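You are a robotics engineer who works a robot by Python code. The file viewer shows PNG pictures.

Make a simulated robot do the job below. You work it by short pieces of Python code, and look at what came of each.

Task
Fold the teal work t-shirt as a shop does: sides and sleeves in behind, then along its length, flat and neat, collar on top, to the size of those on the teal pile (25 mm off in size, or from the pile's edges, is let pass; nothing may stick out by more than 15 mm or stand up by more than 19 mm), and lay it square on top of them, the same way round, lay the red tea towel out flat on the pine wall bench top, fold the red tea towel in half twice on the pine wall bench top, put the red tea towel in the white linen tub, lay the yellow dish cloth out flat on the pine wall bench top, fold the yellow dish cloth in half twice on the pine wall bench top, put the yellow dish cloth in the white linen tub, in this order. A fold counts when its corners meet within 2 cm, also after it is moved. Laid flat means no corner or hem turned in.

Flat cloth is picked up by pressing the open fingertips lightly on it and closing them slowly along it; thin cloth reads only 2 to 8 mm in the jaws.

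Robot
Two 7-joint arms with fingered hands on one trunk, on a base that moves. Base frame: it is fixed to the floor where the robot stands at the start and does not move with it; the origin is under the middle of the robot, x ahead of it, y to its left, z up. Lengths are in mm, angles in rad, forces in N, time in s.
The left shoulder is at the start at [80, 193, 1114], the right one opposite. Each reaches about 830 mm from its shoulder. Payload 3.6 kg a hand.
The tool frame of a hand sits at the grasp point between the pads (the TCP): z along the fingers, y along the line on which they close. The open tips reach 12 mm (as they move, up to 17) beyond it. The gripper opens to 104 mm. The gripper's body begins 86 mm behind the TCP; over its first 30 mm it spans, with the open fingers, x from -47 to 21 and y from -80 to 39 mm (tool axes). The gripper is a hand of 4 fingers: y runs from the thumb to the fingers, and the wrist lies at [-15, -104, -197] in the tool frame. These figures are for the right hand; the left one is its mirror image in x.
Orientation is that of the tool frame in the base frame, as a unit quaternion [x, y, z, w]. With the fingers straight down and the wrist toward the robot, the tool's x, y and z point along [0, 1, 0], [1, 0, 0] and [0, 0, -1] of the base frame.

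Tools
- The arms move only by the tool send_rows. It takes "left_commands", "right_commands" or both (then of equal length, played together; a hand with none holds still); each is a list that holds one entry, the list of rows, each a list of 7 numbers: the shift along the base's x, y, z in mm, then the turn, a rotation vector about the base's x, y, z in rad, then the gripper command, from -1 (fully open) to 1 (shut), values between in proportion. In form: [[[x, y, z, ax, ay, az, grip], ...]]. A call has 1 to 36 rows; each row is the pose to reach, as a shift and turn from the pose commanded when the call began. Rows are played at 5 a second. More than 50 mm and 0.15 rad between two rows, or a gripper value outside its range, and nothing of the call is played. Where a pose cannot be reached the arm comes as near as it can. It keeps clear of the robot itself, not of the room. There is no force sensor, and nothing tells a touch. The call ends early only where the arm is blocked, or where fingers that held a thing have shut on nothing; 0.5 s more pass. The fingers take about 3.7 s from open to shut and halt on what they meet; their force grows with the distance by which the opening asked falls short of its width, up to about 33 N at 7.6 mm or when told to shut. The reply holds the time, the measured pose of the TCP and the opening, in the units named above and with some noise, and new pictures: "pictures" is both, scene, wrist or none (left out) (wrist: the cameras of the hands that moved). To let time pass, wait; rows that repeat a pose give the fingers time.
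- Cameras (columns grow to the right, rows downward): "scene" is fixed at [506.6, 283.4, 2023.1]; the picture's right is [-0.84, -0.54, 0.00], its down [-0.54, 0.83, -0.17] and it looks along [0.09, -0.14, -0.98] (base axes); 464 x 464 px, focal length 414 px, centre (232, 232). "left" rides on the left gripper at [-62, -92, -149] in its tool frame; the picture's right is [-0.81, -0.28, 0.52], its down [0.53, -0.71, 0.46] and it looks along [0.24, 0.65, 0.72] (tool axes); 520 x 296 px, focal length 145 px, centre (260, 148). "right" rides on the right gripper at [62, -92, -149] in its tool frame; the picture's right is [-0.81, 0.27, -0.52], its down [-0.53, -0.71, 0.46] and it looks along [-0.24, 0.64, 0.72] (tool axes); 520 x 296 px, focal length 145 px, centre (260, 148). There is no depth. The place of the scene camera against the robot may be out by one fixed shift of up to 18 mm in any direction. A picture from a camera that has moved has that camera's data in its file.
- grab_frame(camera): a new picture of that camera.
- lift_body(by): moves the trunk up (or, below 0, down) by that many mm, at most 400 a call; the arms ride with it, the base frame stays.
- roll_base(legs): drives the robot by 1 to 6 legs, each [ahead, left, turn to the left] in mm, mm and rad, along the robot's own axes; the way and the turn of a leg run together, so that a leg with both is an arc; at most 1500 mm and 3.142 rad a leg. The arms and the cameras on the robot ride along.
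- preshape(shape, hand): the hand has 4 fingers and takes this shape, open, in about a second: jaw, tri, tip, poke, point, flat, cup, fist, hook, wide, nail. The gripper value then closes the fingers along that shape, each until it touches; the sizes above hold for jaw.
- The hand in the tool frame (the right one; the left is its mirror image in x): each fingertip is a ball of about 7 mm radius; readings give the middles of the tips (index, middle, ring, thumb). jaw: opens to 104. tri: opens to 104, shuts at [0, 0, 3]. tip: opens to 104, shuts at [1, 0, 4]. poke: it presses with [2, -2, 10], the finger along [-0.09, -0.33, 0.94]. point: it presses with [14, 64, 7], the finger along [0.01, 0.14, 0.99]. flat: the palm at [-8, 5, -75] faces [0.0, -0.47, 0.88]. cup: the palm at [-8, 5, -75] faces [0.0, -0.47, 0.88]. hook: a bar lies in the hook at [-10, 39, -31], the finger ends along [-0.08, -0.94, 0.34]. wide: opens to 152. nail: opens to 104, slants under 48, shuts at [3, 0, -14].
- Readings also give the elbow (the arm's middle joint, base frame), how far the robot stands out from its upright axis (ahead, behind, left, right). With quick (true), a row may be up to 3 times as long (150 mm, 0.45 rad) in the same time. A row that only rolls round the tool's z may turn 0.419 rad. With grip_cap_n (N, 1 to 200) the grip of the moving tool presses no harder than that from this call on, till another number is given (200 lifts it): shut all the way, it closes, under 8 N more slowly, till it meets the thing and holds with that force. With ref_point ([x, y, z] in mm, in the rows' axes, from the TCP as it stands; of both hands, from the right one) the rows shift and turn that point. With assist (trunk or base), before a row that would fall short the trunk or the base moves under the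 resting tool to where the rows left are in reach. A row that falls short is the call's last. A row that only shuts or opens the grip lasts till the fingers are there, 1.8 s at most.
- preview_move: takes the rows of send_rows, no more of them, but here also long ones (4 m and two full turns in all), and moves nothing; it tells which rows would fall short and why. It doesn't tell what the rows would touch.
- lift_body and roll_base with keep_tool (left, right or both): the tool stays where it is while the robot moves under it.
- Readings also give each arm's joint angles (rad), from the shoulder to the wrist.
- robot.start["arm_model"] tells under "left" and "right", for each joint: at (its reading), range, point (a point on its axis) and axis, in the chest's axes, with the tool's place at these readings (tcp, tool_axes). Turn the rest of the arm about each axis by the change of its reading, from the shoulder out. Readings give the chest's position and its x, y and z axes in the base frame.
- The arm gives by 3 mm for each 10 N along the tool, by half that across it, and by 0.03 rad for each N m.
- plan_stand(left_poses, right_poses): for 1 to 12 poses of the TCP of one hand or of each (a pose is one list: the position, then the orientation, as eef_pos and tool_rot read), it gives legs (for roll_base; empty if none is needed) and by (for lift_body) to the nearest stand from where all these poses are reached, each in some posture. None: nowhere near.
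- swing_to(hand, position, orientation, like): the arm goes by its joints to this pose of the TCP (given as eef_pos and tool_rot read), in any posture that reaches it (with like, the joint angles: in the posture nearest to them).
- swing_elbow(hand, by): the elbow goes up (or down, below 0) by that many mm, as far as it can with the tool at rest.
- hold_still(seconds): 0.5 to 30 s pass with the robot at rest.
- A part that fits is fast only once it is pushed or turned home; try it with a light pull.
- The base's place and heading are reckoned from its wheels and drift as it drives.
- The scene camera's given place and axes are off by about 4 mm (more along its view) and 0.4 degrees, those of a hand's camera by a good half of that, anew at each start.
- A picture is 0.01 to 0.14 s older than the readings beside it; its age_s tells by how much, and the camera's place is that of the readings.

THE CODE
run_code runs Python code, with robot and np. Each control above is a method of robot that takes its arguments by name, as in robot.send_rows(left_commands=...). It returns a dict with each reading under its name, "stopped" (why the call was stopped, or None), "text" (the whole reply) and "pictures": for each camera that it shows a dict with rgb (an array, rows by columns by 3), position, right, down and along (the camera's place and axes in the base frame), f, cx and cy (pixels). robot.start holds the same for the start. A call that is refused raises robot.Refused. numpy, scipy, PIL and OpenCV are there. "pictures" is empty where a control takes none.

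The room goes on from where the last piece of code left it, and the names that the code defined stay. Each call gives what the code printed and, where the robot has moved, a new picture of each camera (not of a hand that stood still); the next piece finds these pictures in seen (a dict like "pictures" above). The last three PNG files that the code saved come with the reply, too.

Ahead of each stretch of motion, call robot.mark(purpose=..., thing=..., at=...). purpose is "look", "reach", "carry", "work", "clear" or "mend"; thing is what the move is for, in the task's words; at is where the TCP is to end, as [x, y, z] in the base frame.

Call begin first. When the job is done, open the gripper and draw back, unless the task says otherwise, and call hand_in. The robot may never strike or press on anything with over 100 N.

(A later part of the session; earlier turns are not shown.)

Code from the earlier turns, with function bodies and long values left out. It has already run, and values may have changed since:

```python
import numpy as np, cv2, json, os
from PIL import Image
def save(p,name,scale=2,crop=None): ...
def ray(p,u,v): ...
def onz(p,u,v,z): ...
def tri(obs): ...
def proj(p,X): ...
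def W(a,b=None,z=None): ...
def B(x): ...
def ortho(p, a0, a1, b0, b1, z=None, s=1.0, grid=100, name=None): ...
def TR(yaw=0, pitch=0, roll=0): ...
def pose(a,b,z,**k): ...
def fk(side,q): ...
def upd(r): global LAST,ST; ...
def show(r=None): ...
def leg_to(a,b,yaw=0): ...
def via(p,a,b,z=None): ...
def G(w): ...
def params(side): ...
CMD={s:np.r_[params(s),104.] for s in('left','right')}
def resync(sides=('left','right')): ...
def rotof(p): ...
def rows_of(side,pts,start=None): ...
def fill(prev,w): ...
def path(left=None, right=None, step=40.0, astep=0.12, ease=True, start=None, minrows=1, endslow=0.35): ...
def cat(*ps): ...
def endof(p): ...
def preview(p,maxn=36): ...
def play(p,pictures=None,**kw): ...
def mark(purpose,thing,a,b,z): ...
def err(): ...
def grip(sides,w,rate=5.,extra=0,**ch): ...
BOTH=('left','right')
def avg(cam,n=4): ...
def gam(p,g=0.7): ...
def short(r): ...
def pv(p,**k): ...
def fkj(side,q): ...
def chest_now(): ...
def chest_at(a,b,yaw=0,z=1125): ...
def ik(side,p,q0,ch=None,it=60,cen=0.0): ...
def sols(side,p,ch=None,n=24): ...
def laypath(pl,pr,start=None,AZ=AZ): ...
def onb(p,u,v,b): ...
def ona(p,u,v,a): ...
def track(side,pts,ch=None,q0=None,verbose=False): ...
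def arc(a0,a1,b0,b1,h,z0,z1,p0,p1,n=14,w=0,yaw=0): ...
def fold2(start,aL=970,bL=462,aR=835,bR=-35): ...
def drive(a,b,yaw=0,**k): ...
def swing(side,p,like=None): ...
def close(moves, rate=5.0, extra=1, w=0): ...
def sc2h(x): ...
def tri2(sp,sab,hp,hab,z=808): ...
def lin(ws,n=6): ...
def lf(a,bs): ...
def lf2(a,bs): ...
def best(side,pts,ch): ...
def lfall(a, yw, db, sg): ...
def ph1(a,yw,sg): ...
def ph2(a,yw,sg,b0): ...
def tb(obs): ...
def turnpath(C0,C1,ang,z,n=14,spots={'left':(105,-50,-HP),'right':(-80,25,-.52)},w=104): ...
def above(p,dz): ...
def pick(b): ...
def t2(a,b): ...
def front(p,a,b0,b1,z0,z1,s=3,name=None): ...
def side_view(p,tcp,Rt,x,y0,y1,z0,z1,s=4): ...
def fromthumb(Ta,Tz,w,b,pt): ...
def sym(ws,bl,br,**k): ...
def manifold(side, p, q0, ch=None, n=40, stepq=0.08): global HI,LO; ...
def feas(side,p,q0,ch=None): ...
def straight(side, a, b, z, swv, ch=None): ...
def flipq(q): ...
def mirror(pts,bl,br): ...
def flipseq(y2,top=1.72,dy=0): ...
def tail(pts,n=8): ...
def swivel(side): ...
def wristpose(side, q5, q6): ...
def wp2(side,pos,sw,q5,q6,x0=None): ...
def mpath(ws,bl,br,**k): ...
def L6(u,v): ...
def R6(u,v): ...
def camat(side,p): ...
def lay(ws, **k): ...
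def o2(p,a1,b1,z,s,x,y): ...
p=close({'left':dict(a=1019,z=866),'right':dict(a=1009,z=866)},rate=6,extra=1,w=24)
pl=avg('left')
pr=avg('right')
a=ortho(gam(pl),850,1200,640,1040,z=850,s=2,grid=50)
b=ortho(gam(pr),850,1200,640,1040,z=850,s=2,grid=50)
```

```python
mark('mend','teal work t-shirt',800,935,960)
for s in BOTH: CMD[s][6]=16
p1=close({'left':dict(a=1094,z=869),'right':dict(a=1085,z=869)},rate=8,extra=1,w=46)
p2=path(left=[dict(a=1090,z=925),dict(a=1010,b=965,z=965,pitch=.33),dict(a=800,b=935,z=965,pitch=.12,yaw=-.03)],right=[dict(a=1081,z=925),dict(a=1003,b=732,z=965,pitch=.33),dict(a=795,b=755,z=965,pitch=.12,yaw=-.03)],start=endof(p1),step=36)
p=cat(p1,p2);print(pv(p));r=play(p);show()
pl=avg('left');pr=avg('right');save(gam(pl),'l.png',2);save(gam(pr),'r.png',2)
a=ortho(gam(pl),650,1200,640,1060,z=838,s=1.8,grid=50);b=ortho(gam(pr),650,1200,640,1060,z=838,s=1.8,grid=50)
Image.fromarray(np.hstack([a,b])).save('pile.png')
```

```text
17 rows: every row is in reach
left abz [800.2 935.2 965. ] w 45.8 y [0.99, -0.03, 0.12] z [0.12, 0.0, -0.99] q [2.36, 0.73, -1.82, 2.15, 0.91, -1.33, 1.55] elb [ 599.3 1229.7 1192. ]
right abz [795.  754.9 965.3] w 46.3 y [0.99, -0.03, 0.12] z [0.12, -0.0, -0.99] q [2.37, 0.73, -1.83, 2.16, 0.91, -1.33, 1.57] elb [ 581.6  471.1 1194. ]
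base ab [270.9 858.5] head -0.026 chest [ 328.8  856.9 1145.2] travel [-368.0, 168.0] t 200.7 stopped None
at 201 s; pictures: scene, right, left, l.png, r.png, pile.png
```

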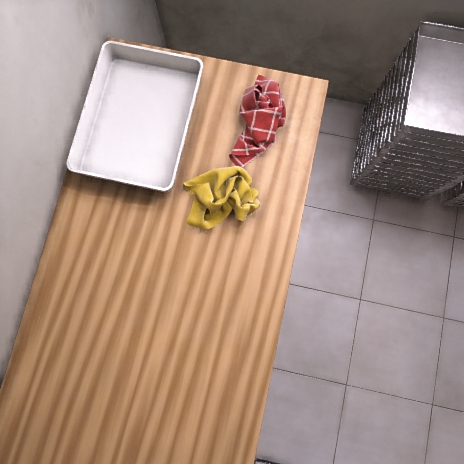

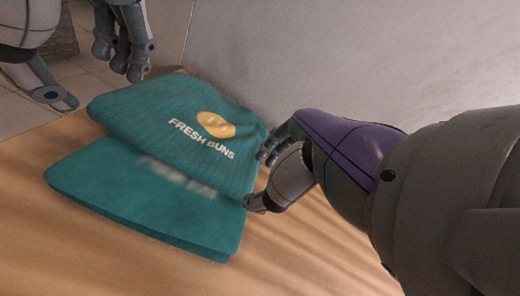

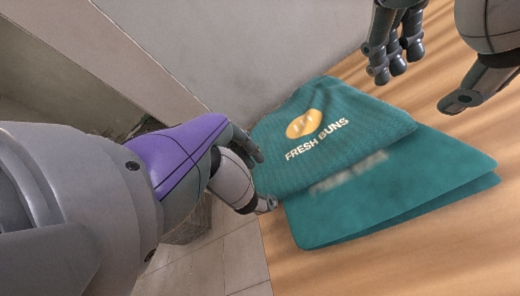

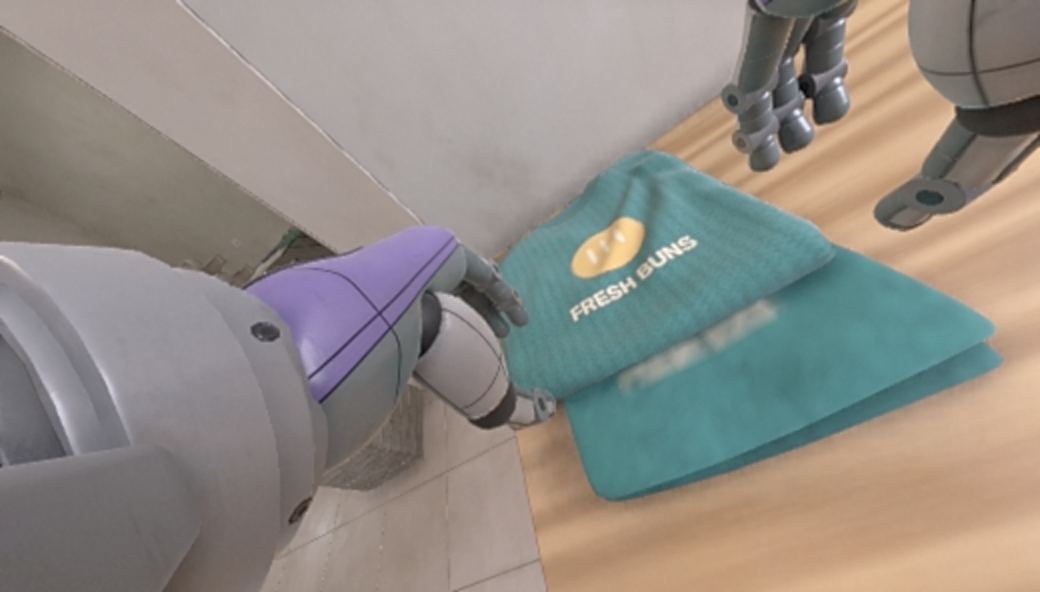

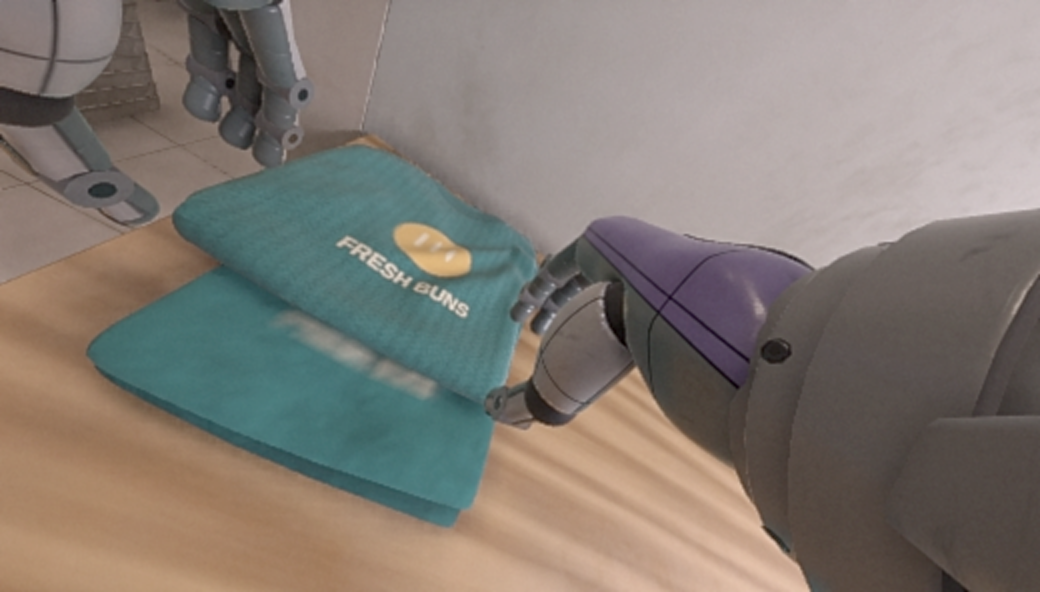

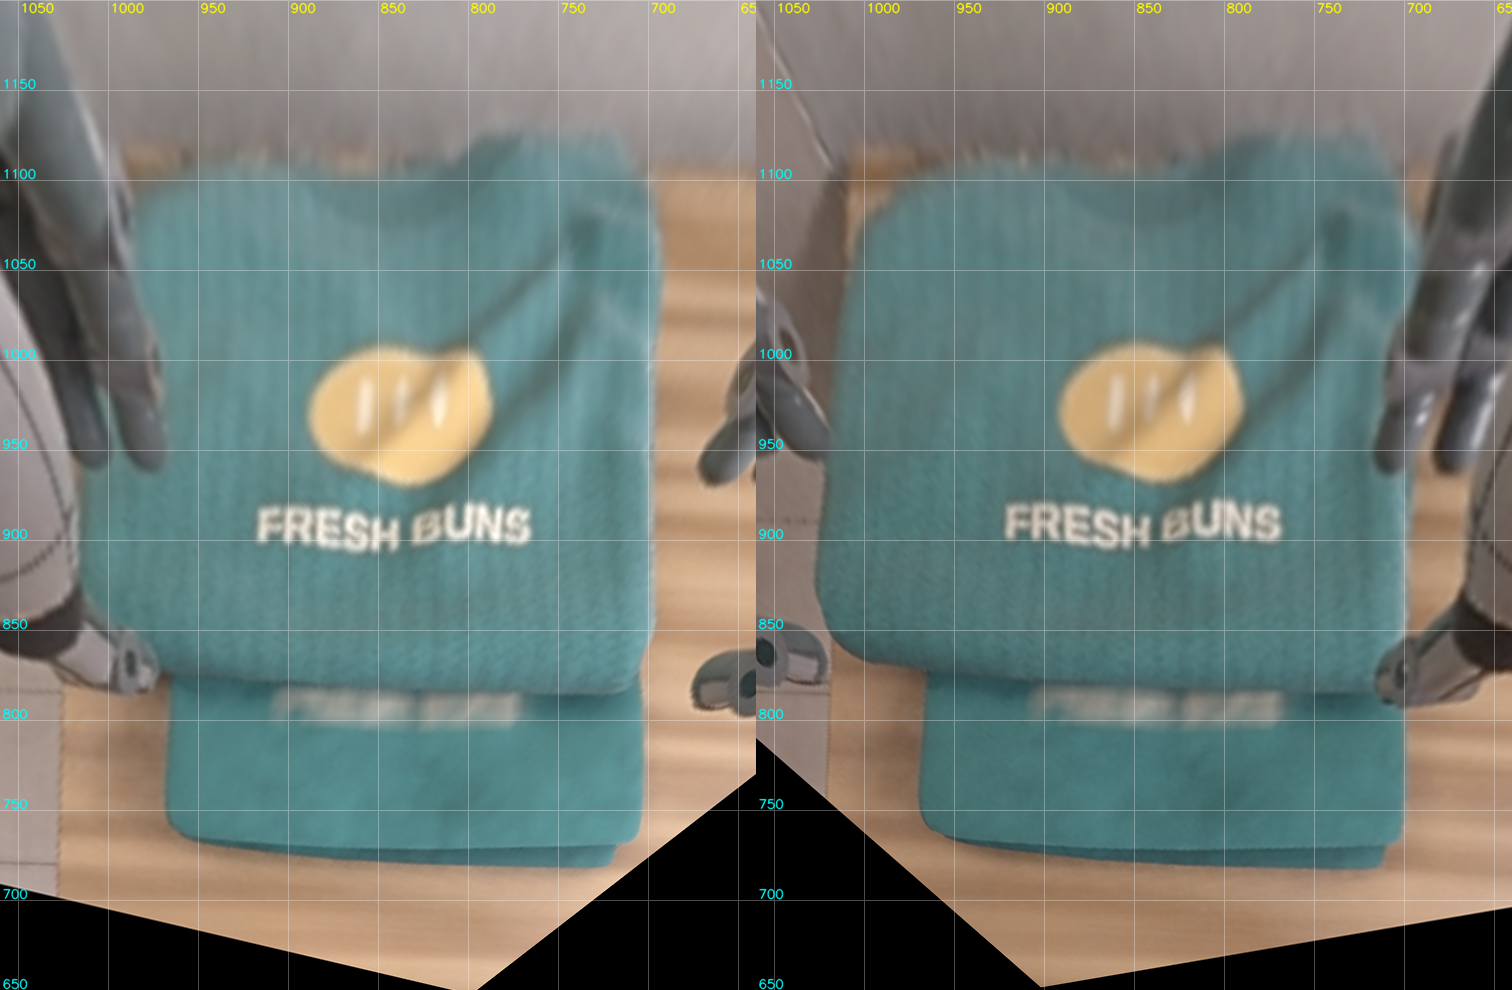

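```python
Lf,Rf=pl,pr
mark('mend','teal work t-shirt',818,940,885)
p=path(left=[dict(a=818,b=940,z=885,pitch=.25,w=36)],right=[dict(a=812,b=745,z=885,pitch=.25,w=36)],step=30)
print(pv(p));r=play(p);show()
pl=avg('left');pr=avg('right');Lg,Rg=pl,pr;save(gam(pl),'l.png',3);save(gam(pr),'r.png',3)
a=ortho(gam(pl),650,1200,640,1060,z=838,s=1.8,grid=50);b=ortho(gam(pr),650,1200,640,1060,z=838,s=1.8,grid=50)
Image.fromarray(np.hstack([a,b])).save('pile.png')
print([B(c['position']) for c in(Lf,Rf,Lg,Rg)])
```

```text
5 rows: every row is in reach
left abz [817.3 939.4 884.6] w 34.3 y [0.97, -0.03, 0.25] z [0.25, -0.0, -0.97] q [2.16, 0.72, -1.93, 2.14, 0.49, -1.28, 1.72] elb [ 609.  1227.1 1138. ]
right abz [811.8 745.  885.3] w 36.7 y [0.97, -0.03, 0.25] z [0.25, -0.01, -0.97] q [2.17, 0.74, -1.94, 2.15, 0.48, -1.28, 1.73] elb [ 587.2  469.  1140. ]
base ab [270.9 858.5] head -0.026 chest [ 328.9  856.8 1144.6] travel [-368.0, 168.0] t 202.3 stopped None
[array([ 687.9,  876.2, 1100.8]), array([ 687. ,  818.9, 1102. ]), array([ 688.6,  880.4, 1005.2]), array([ 686.6,  809.2, 1006.3])]
at 202 s; pictures: scene, right, left, l.png, r.png, pile.png
```

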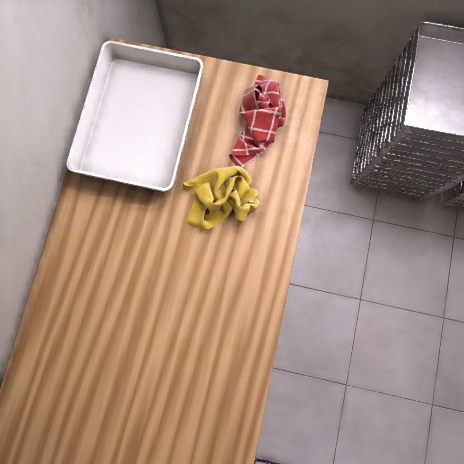

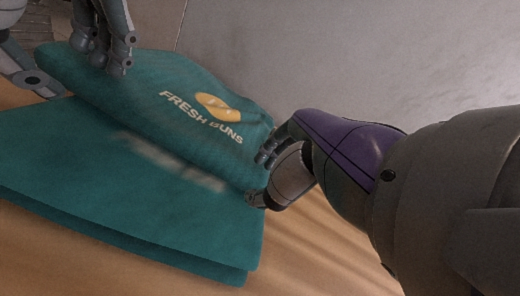

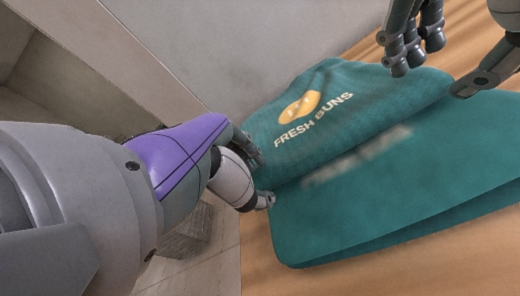

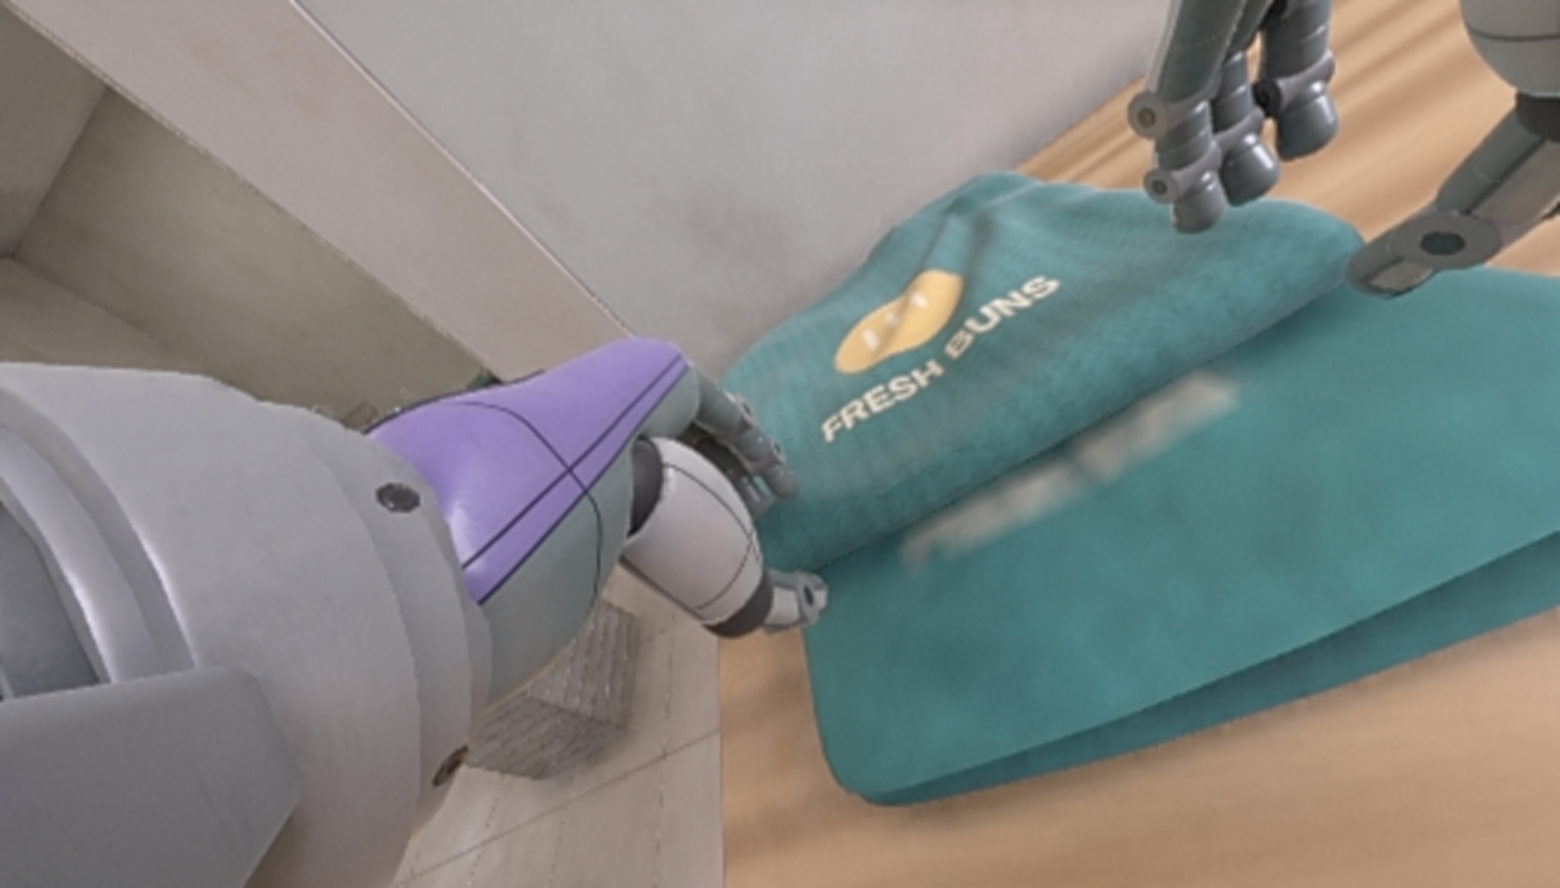

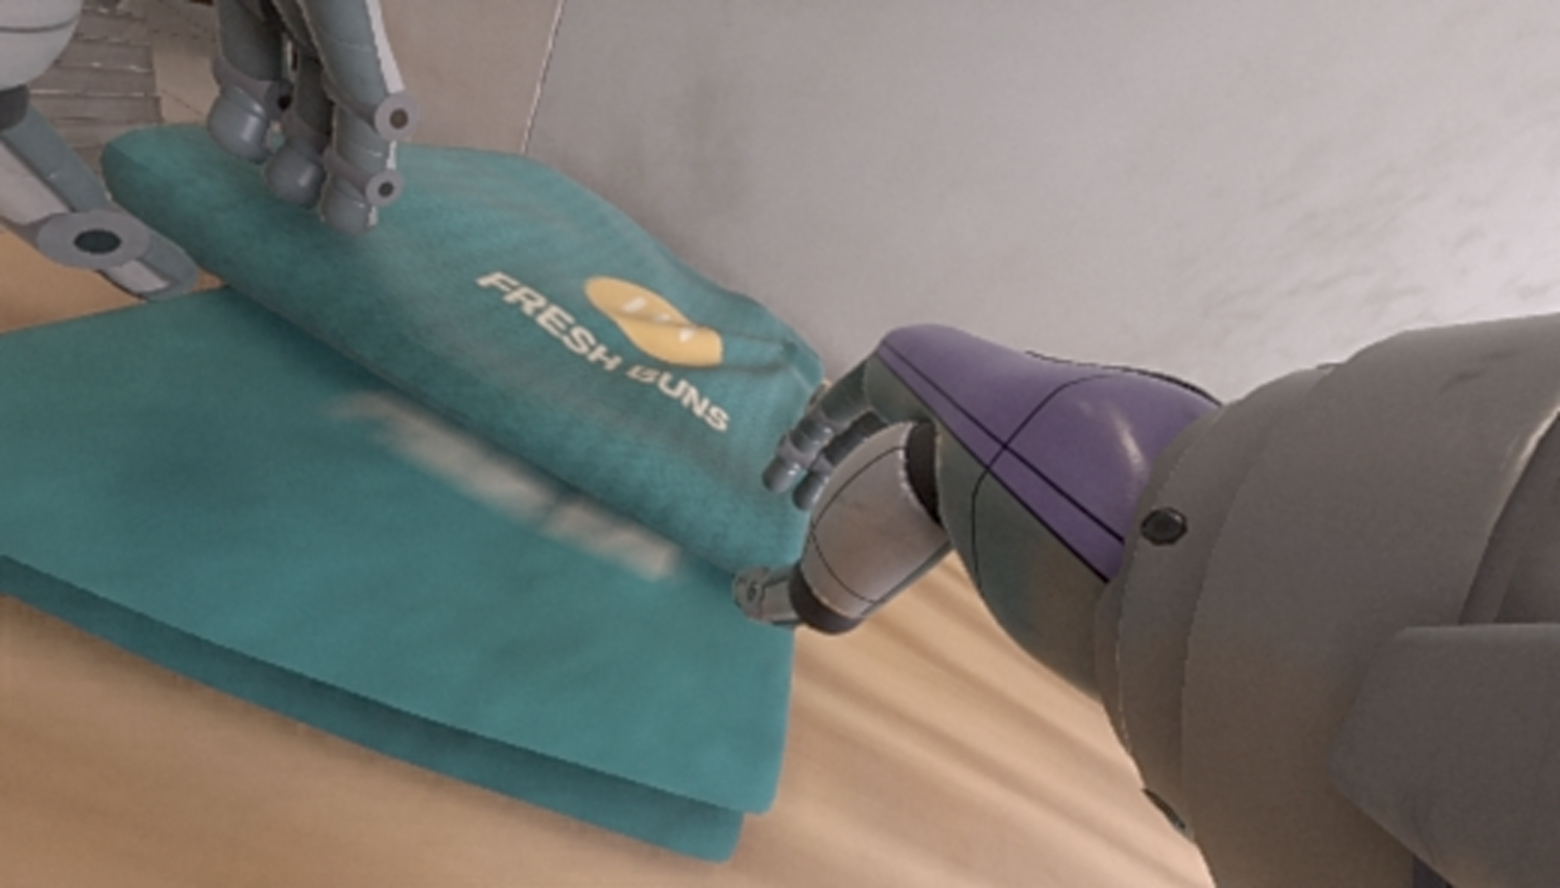

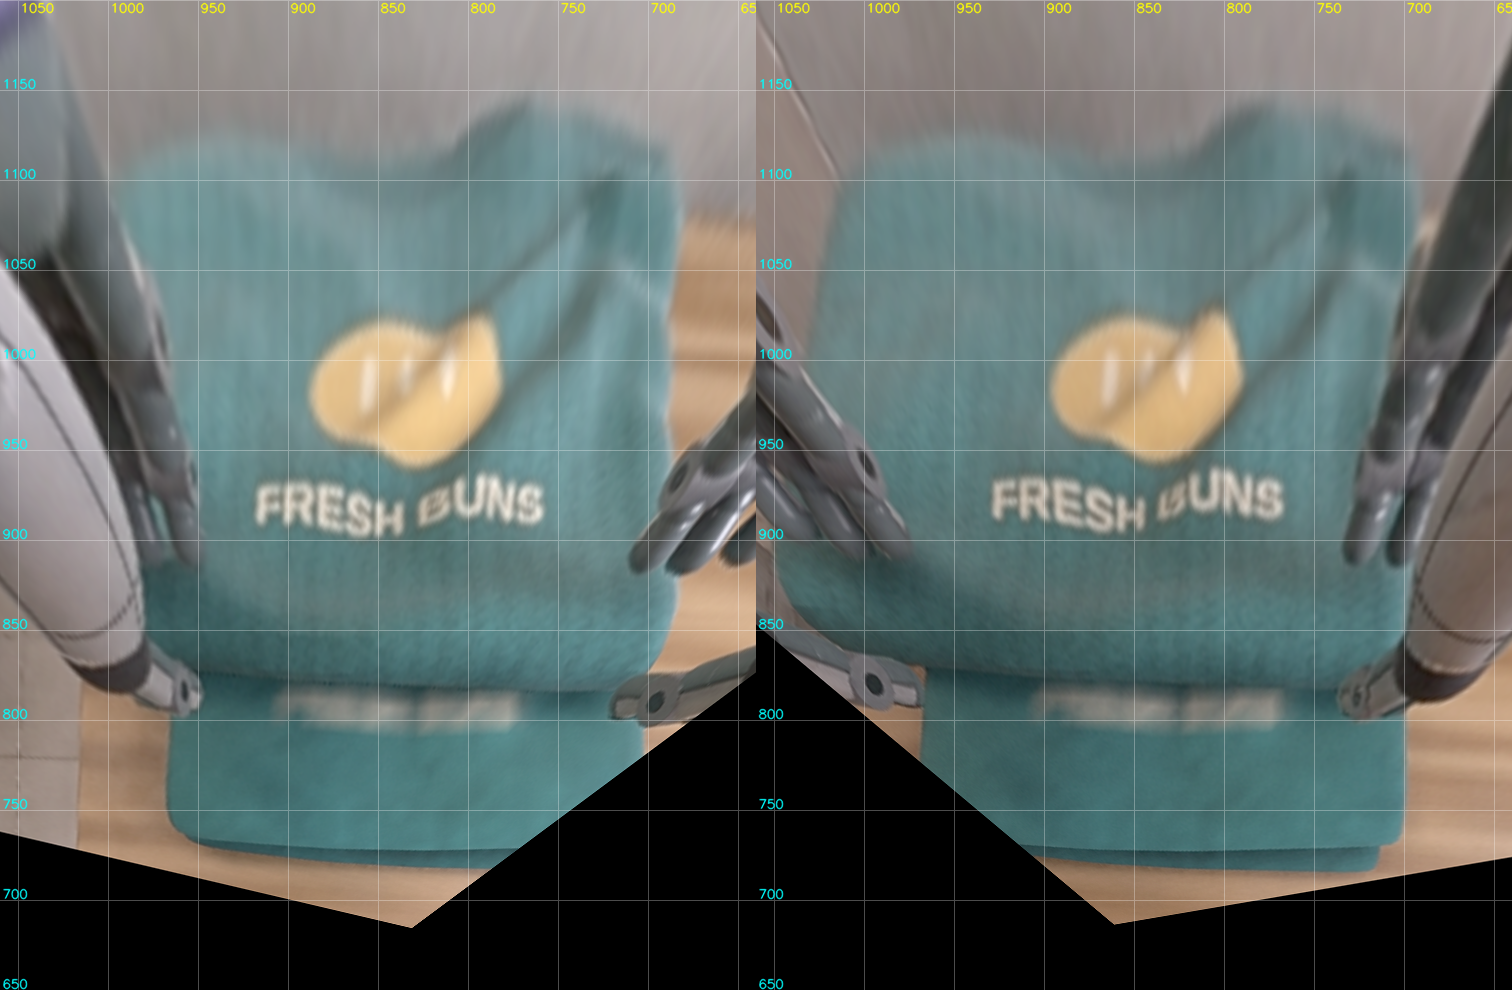

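```python
names=['L','R','L1','R1','L3','R3','L4','R4','L5','R5','L7','R7','L8','L9','R9','La','Ra','Lb','Rb','Lc','Ld','Rd','Le','Re']
ims=[]
for n in names:
    c=globals()[n];print(n,np.round(B(c['position'])),end='; ')
    im=ortho(gam(c),680,1130,660,1040,z=838,s=.65,grid=0);cv2.putText(im,n,(4,18),0,.6,(255,255,0),2);ims.append(im)
Image.fromarray(np.vstack([np.hstack(ims[i:i+6]) for i in range(0,24,6)])).save('a.png')
ims=[ortho(gam(globals()[n]),350,1100,-100,680,z=820,s=.8,grid=50) for n in('s7','s8','s9')]
Image.fromarray(np.hstack(ims)).save('b.png')
```

```text
L [ 368.  139. 1205.]; R [ 288. -140. 1272.]; L1 [ 519.  562. 1205.]; R1 [ 541.  273. 1272.]; L3 [ 812.  523. 1075.]; R3 [ 808.   21. 1076.]; L4 [ 832.  525. 1373.]; R4 [ 828.   19. 1374.]; L5 [ 582.  577. 1139.]; R5 [ 558.    5. 1074.]; L7 [ 528.  579. 1075.]; R7 [ 547.  -50. 1076.]; L8 [ 607.  470. 1094.]; L9 [689.  75. 963.]; R9 [ 443. -111.  963.]; La [ 656.  737. 1098.]; Ra [ 436.  488. 1099.]; Lb [492. 516. 967.]; Rb [425. 304. 965.]; Lc [ 116.  805. 1012.]; Ld [ 325.  531. 1033.]; Rd [ 325.  415. 1034.]; Le [ 486.  597. 1056.]; Re [ 488.  351. 1056.];
at 202 s; pictures: a.png, b.png
```

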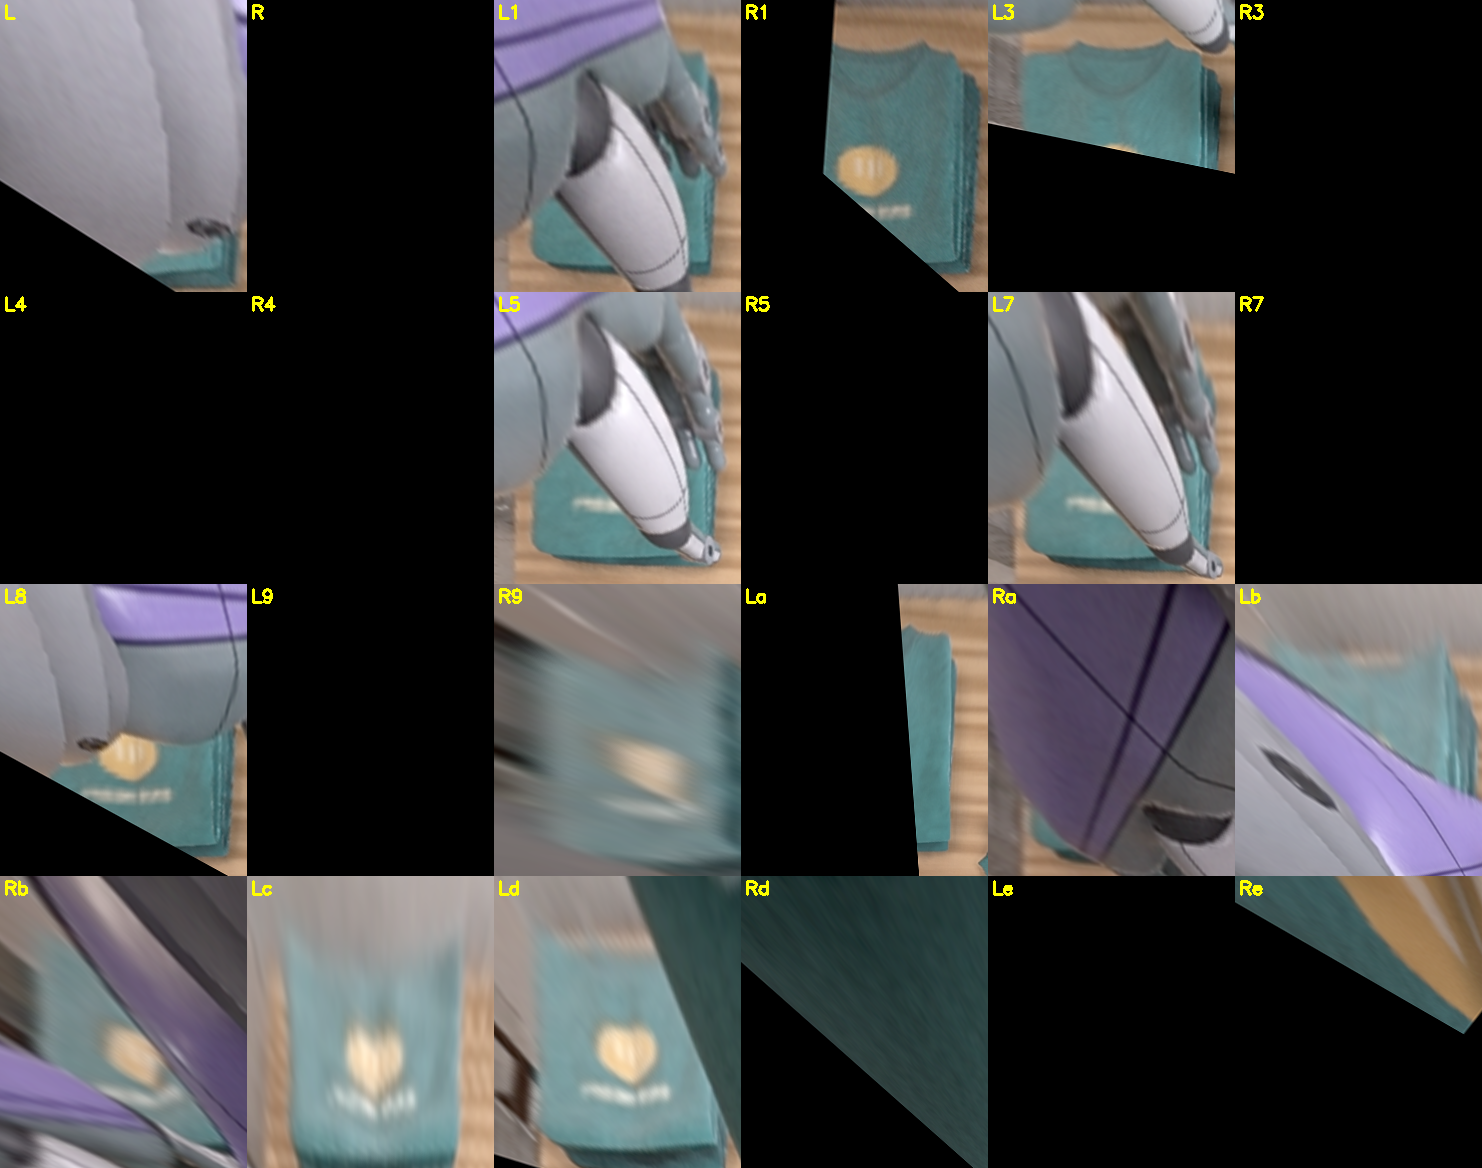

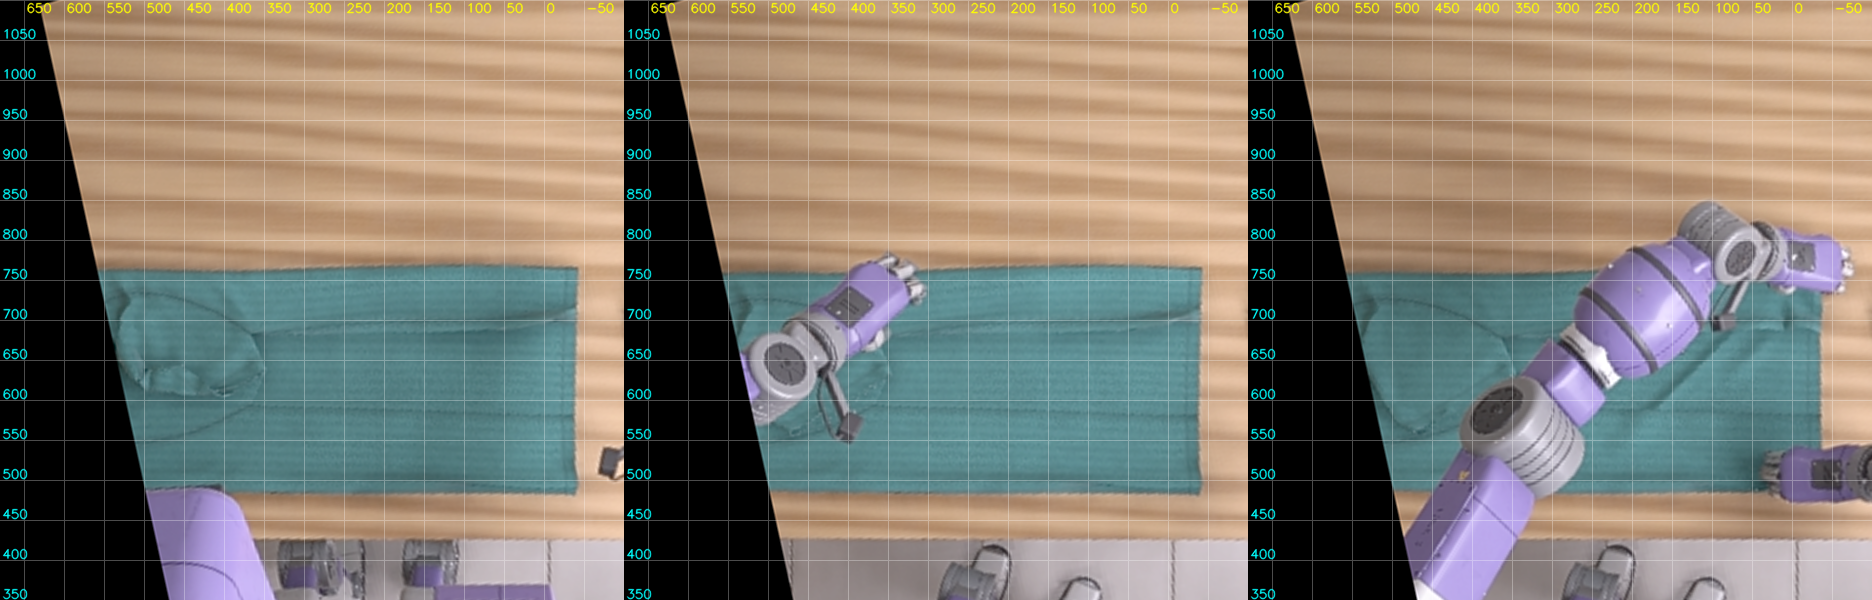

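```python
mark('mend','teal work t-shirt',830,936,855)
p=path(left=[dict(a=840,z=888,pitch=.1,w=26),dict(a=851,z=872,pitch=.015,w=24),dict(z=855)],right=[dict(a=832,z=888,pitch=.1,w=26),dict(a=843,z=872,pitch=.015,w=24),dict(z=855)],step=14)
r=play(p);show();err()
pl=avg('left',2);pr=avg('right',2);Lh,Rh=pl,pr
p=path(left=[dict(a=830,b=936)],right=[dict(a=823,b=741)],step=9)
r=play(p);show()
pl=avg('left');pr=avg('right');save(gam(pl),'l.png',2);save(gam(pr),'r.png',2)
Image.fromarray(np.hstack([ortho(gam(c),690,1130,660,1040,z=845,s=1.2,grid=50) for c in(Lh,pl,Rh,pr)])).save('pile.png')
```

```text
left abz [851.9 939.7 859.3] w 25.7 y [1.0, -0.03, 0.02] z [0.02, 0.0, -1.0] q [2.17, 0.63, -1.92, 1.83, 0.84, -1.09, 1.46] elb [ 622.6 1203.7 1143. ]
right abz [843.3 745.8 858.5] w 23.1 y [1.0, -0.03, 0.02] z [0.02, -0.0, -1.0] q [2.17, 0.64, -1.93, 1.85, 0.83, -1.1, 1.49] elb [ 603.6  492.8 1144. ]
base ab [270.9 858.5] head -0.026 chest [ 327.7  856.9 1145.7] travel [-368.0, 168.0] t 204.0 stopped None
left cmd [851. 940. 855.] [-0.03, 0.02, 0.0] err [ 0.9 -0.3  4.3] [0.0, 0.004, -0.001] w 25.7 tips [[-5.6, 18.4, 4.1], [11.0, 17.6, 2.1], [26.7, 18.7, -0.2], [0.3, -18.5, 1.9]]
right cmd [843. 745. 855.] [-0.03, 0.02, 0.0] err [0.3 0.8 3.5] [-0.002, 0.003, -0.004] w 23.1 tips [[6.1, 19.0, 4.5], [-10.3, 18.7, 3.4], [-27.8, 19.5, -0.3], [1.0, -19.7, 2.4]]
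left abz [832.6 936.2 858.5] w 21.8 y [1.0, -0.03, 0.02] z [0.02, 0.0, -1.0] q [2.16, 0.65, -1.91, 1.91, 0.8, -1.14, 1.52] elb [ 619.4 1209.3 1141. ]
right abz [825.4 741.8 857.8] w 26.5 y [1.0, -0.03, 0.02] z [0.02, 0.0, -1.0] q [2.17, 0.69, -1.92, 1.93, 0.8, -1.13, 1.53] elb [ 596.2  481.6 1142. ]
base ab [270.9 858.5] head -0.026 chest [ 328.7  856.8 1145.6] travel [-368.0, 168.0] t 205.4 stopped None
at 206 s; pictures: scene, right, left, l.png, r.png, pile.png
```

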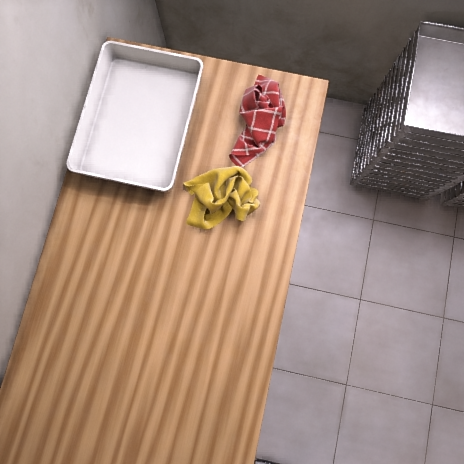

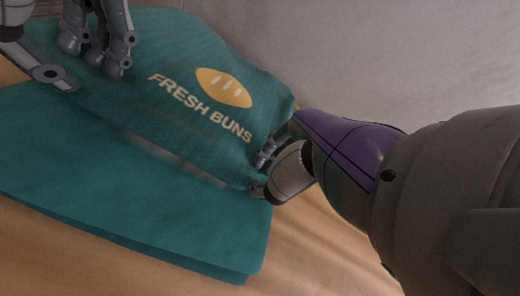

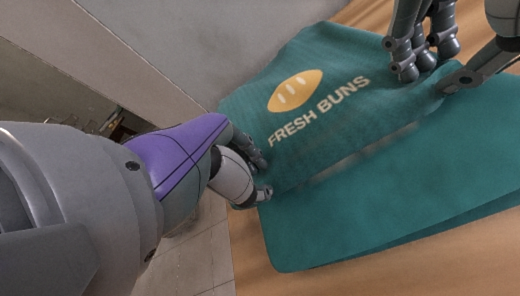

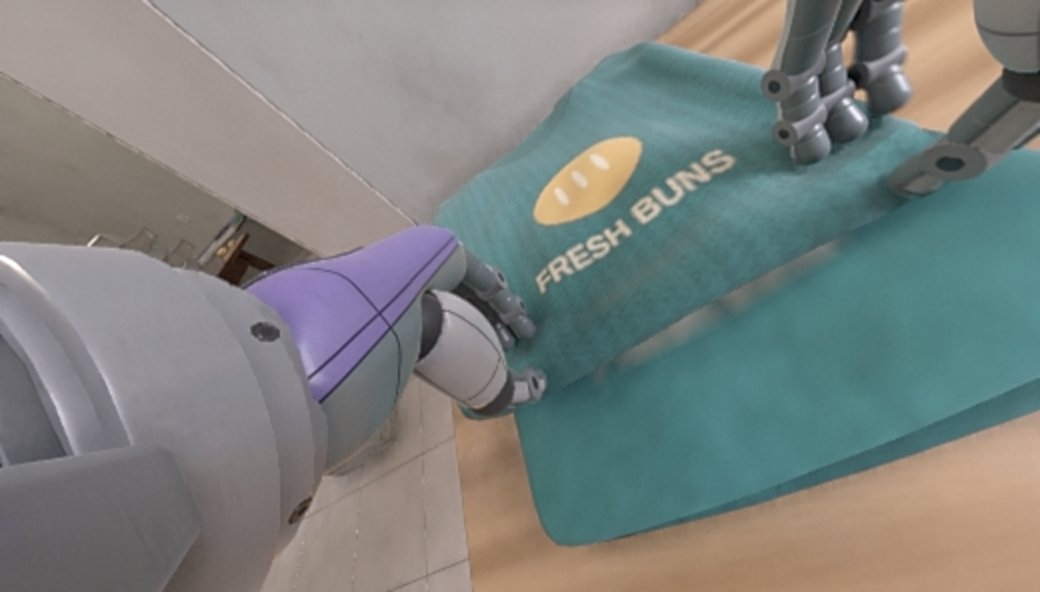

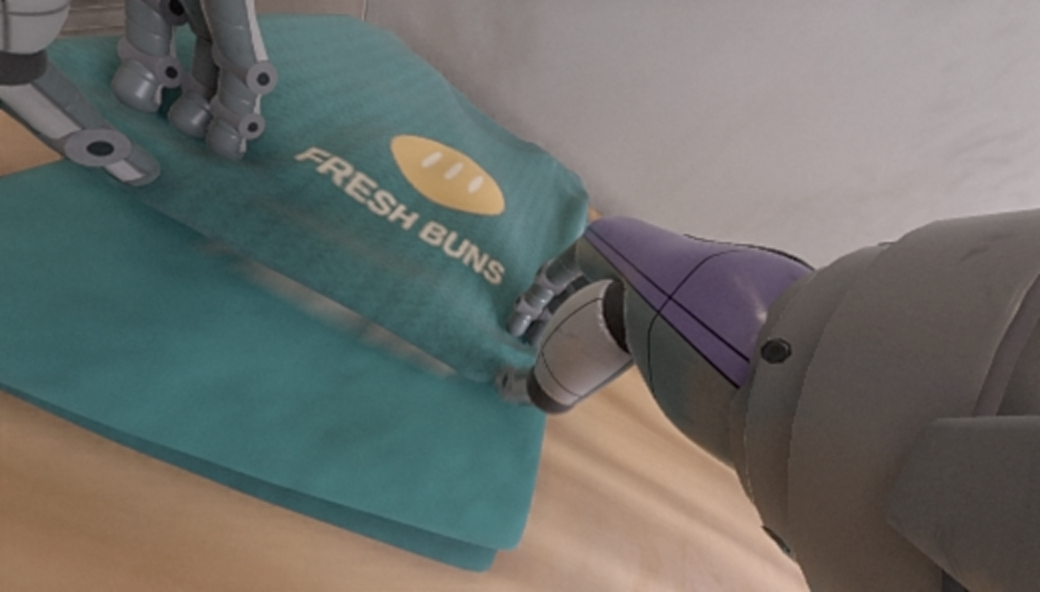

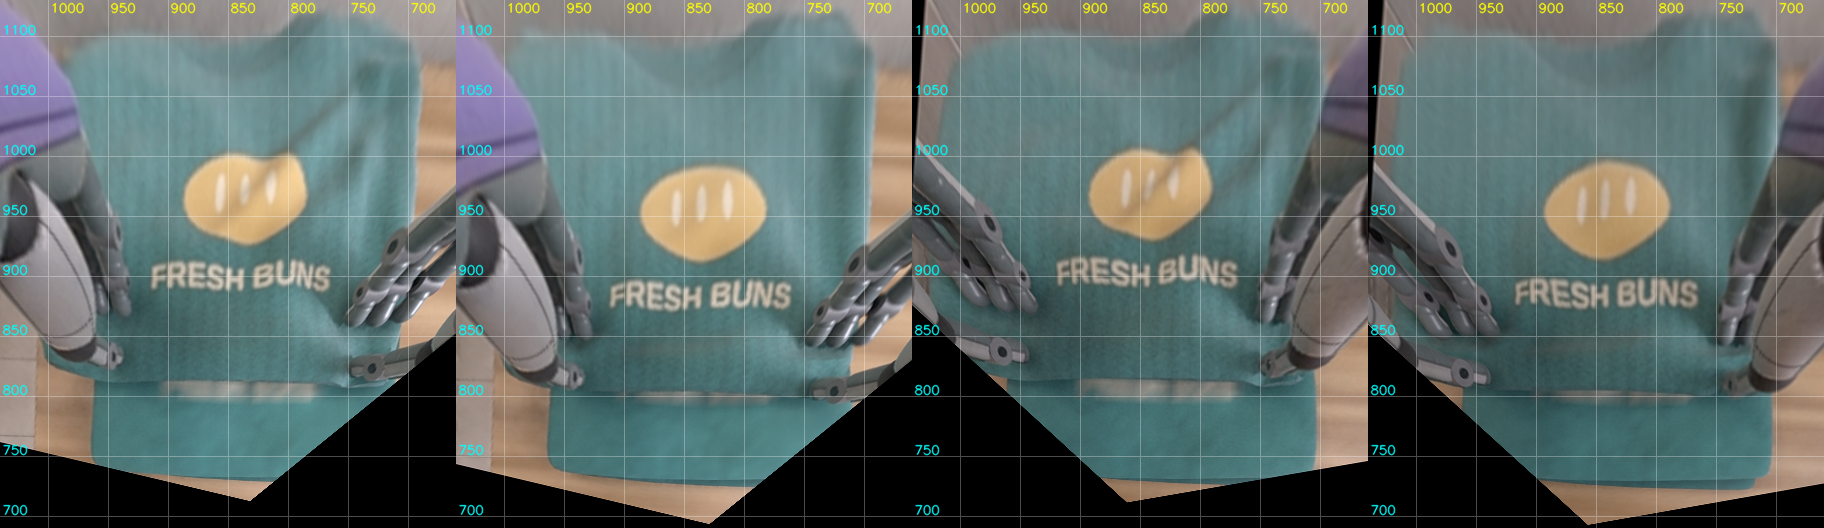

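```python
mark('mend','teal work t-shirt',826,940,854)
p1=path(left=[dict(z=874,a=826),dict(a=813,b=940,z=876,pitch=.2,w=31),dict(a=812,z=854)],right=[dict(z=874,a=820),dict(a=808,b=745,z=876,pitch=.2,w=31),dict(a=807,z=854)],step=12)
r=play(p1);err()
p=close({'left':dict(a=825,z=855.5),'right':dict(a=820,z=855.5)},rate=5,extra=2,w=0)
r=play(p,grip_cap_n=10);err()
pl=avg('left');pr=avg('right');save(gam(pl),'l.png',2);save(gam(pr),'r.png',2)
Image.fromarray(np.hstack([ortho(gam(c),690,1130,660,1040,z=850,s=2,grid=50) for c in(pl,pr)])).save('pile.png')
```

```text
left cmd [812. 940. 854.] [-0.03, 0.2, 0.0] err [ 0.3 -0.1  1.9] [0.001, -0.002, -0.001] w 30.4 tips [[-5.9, 22.2, 3.0], [11.1, 22.9, 4.5], [28.4, 22.7, -0.5], [-0.5, -22.3, 2.5]]
right cmd [807. 745. 854.] [-0.03, 0.2, 0.0] err [-0.4  0.3  1.2] [0.001, -0.002, -0.004] w 29.6 tips [[6.0, 22.1, 3.9], [-10.8, 22.1, 3.5], [-28.0, 23.0, 0.1], [0.1, -23.0, 3.0]]
left cmd [825.  940.  855.5] [-0.03, 0.2, 0.0] err [-0.1 -0.4  3. ] [0.0, 0.0, 0.0] w 0.0 tips [[-7.0, 5.5, 5.3], [10.8, 6.1, 4.3], [27.5, -0.1, 0.0], [0.6, -8.6, 4.1]]
right cmd [820.  745.  855.5] [-0.03, 0.2, 0.0] err [-0.2  0.9  3. ] [0.003, 0.001, -0.005] w 0.0 tips [[7.4, 4.0, 3.9], [-10.9, 5.4, 3.8], [-27.8, 0.2, 1.2], [0.7, -10.4, 3.2]]
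at 210 s; pictures: scene, right, left, l.png, r.png, pile.png
```

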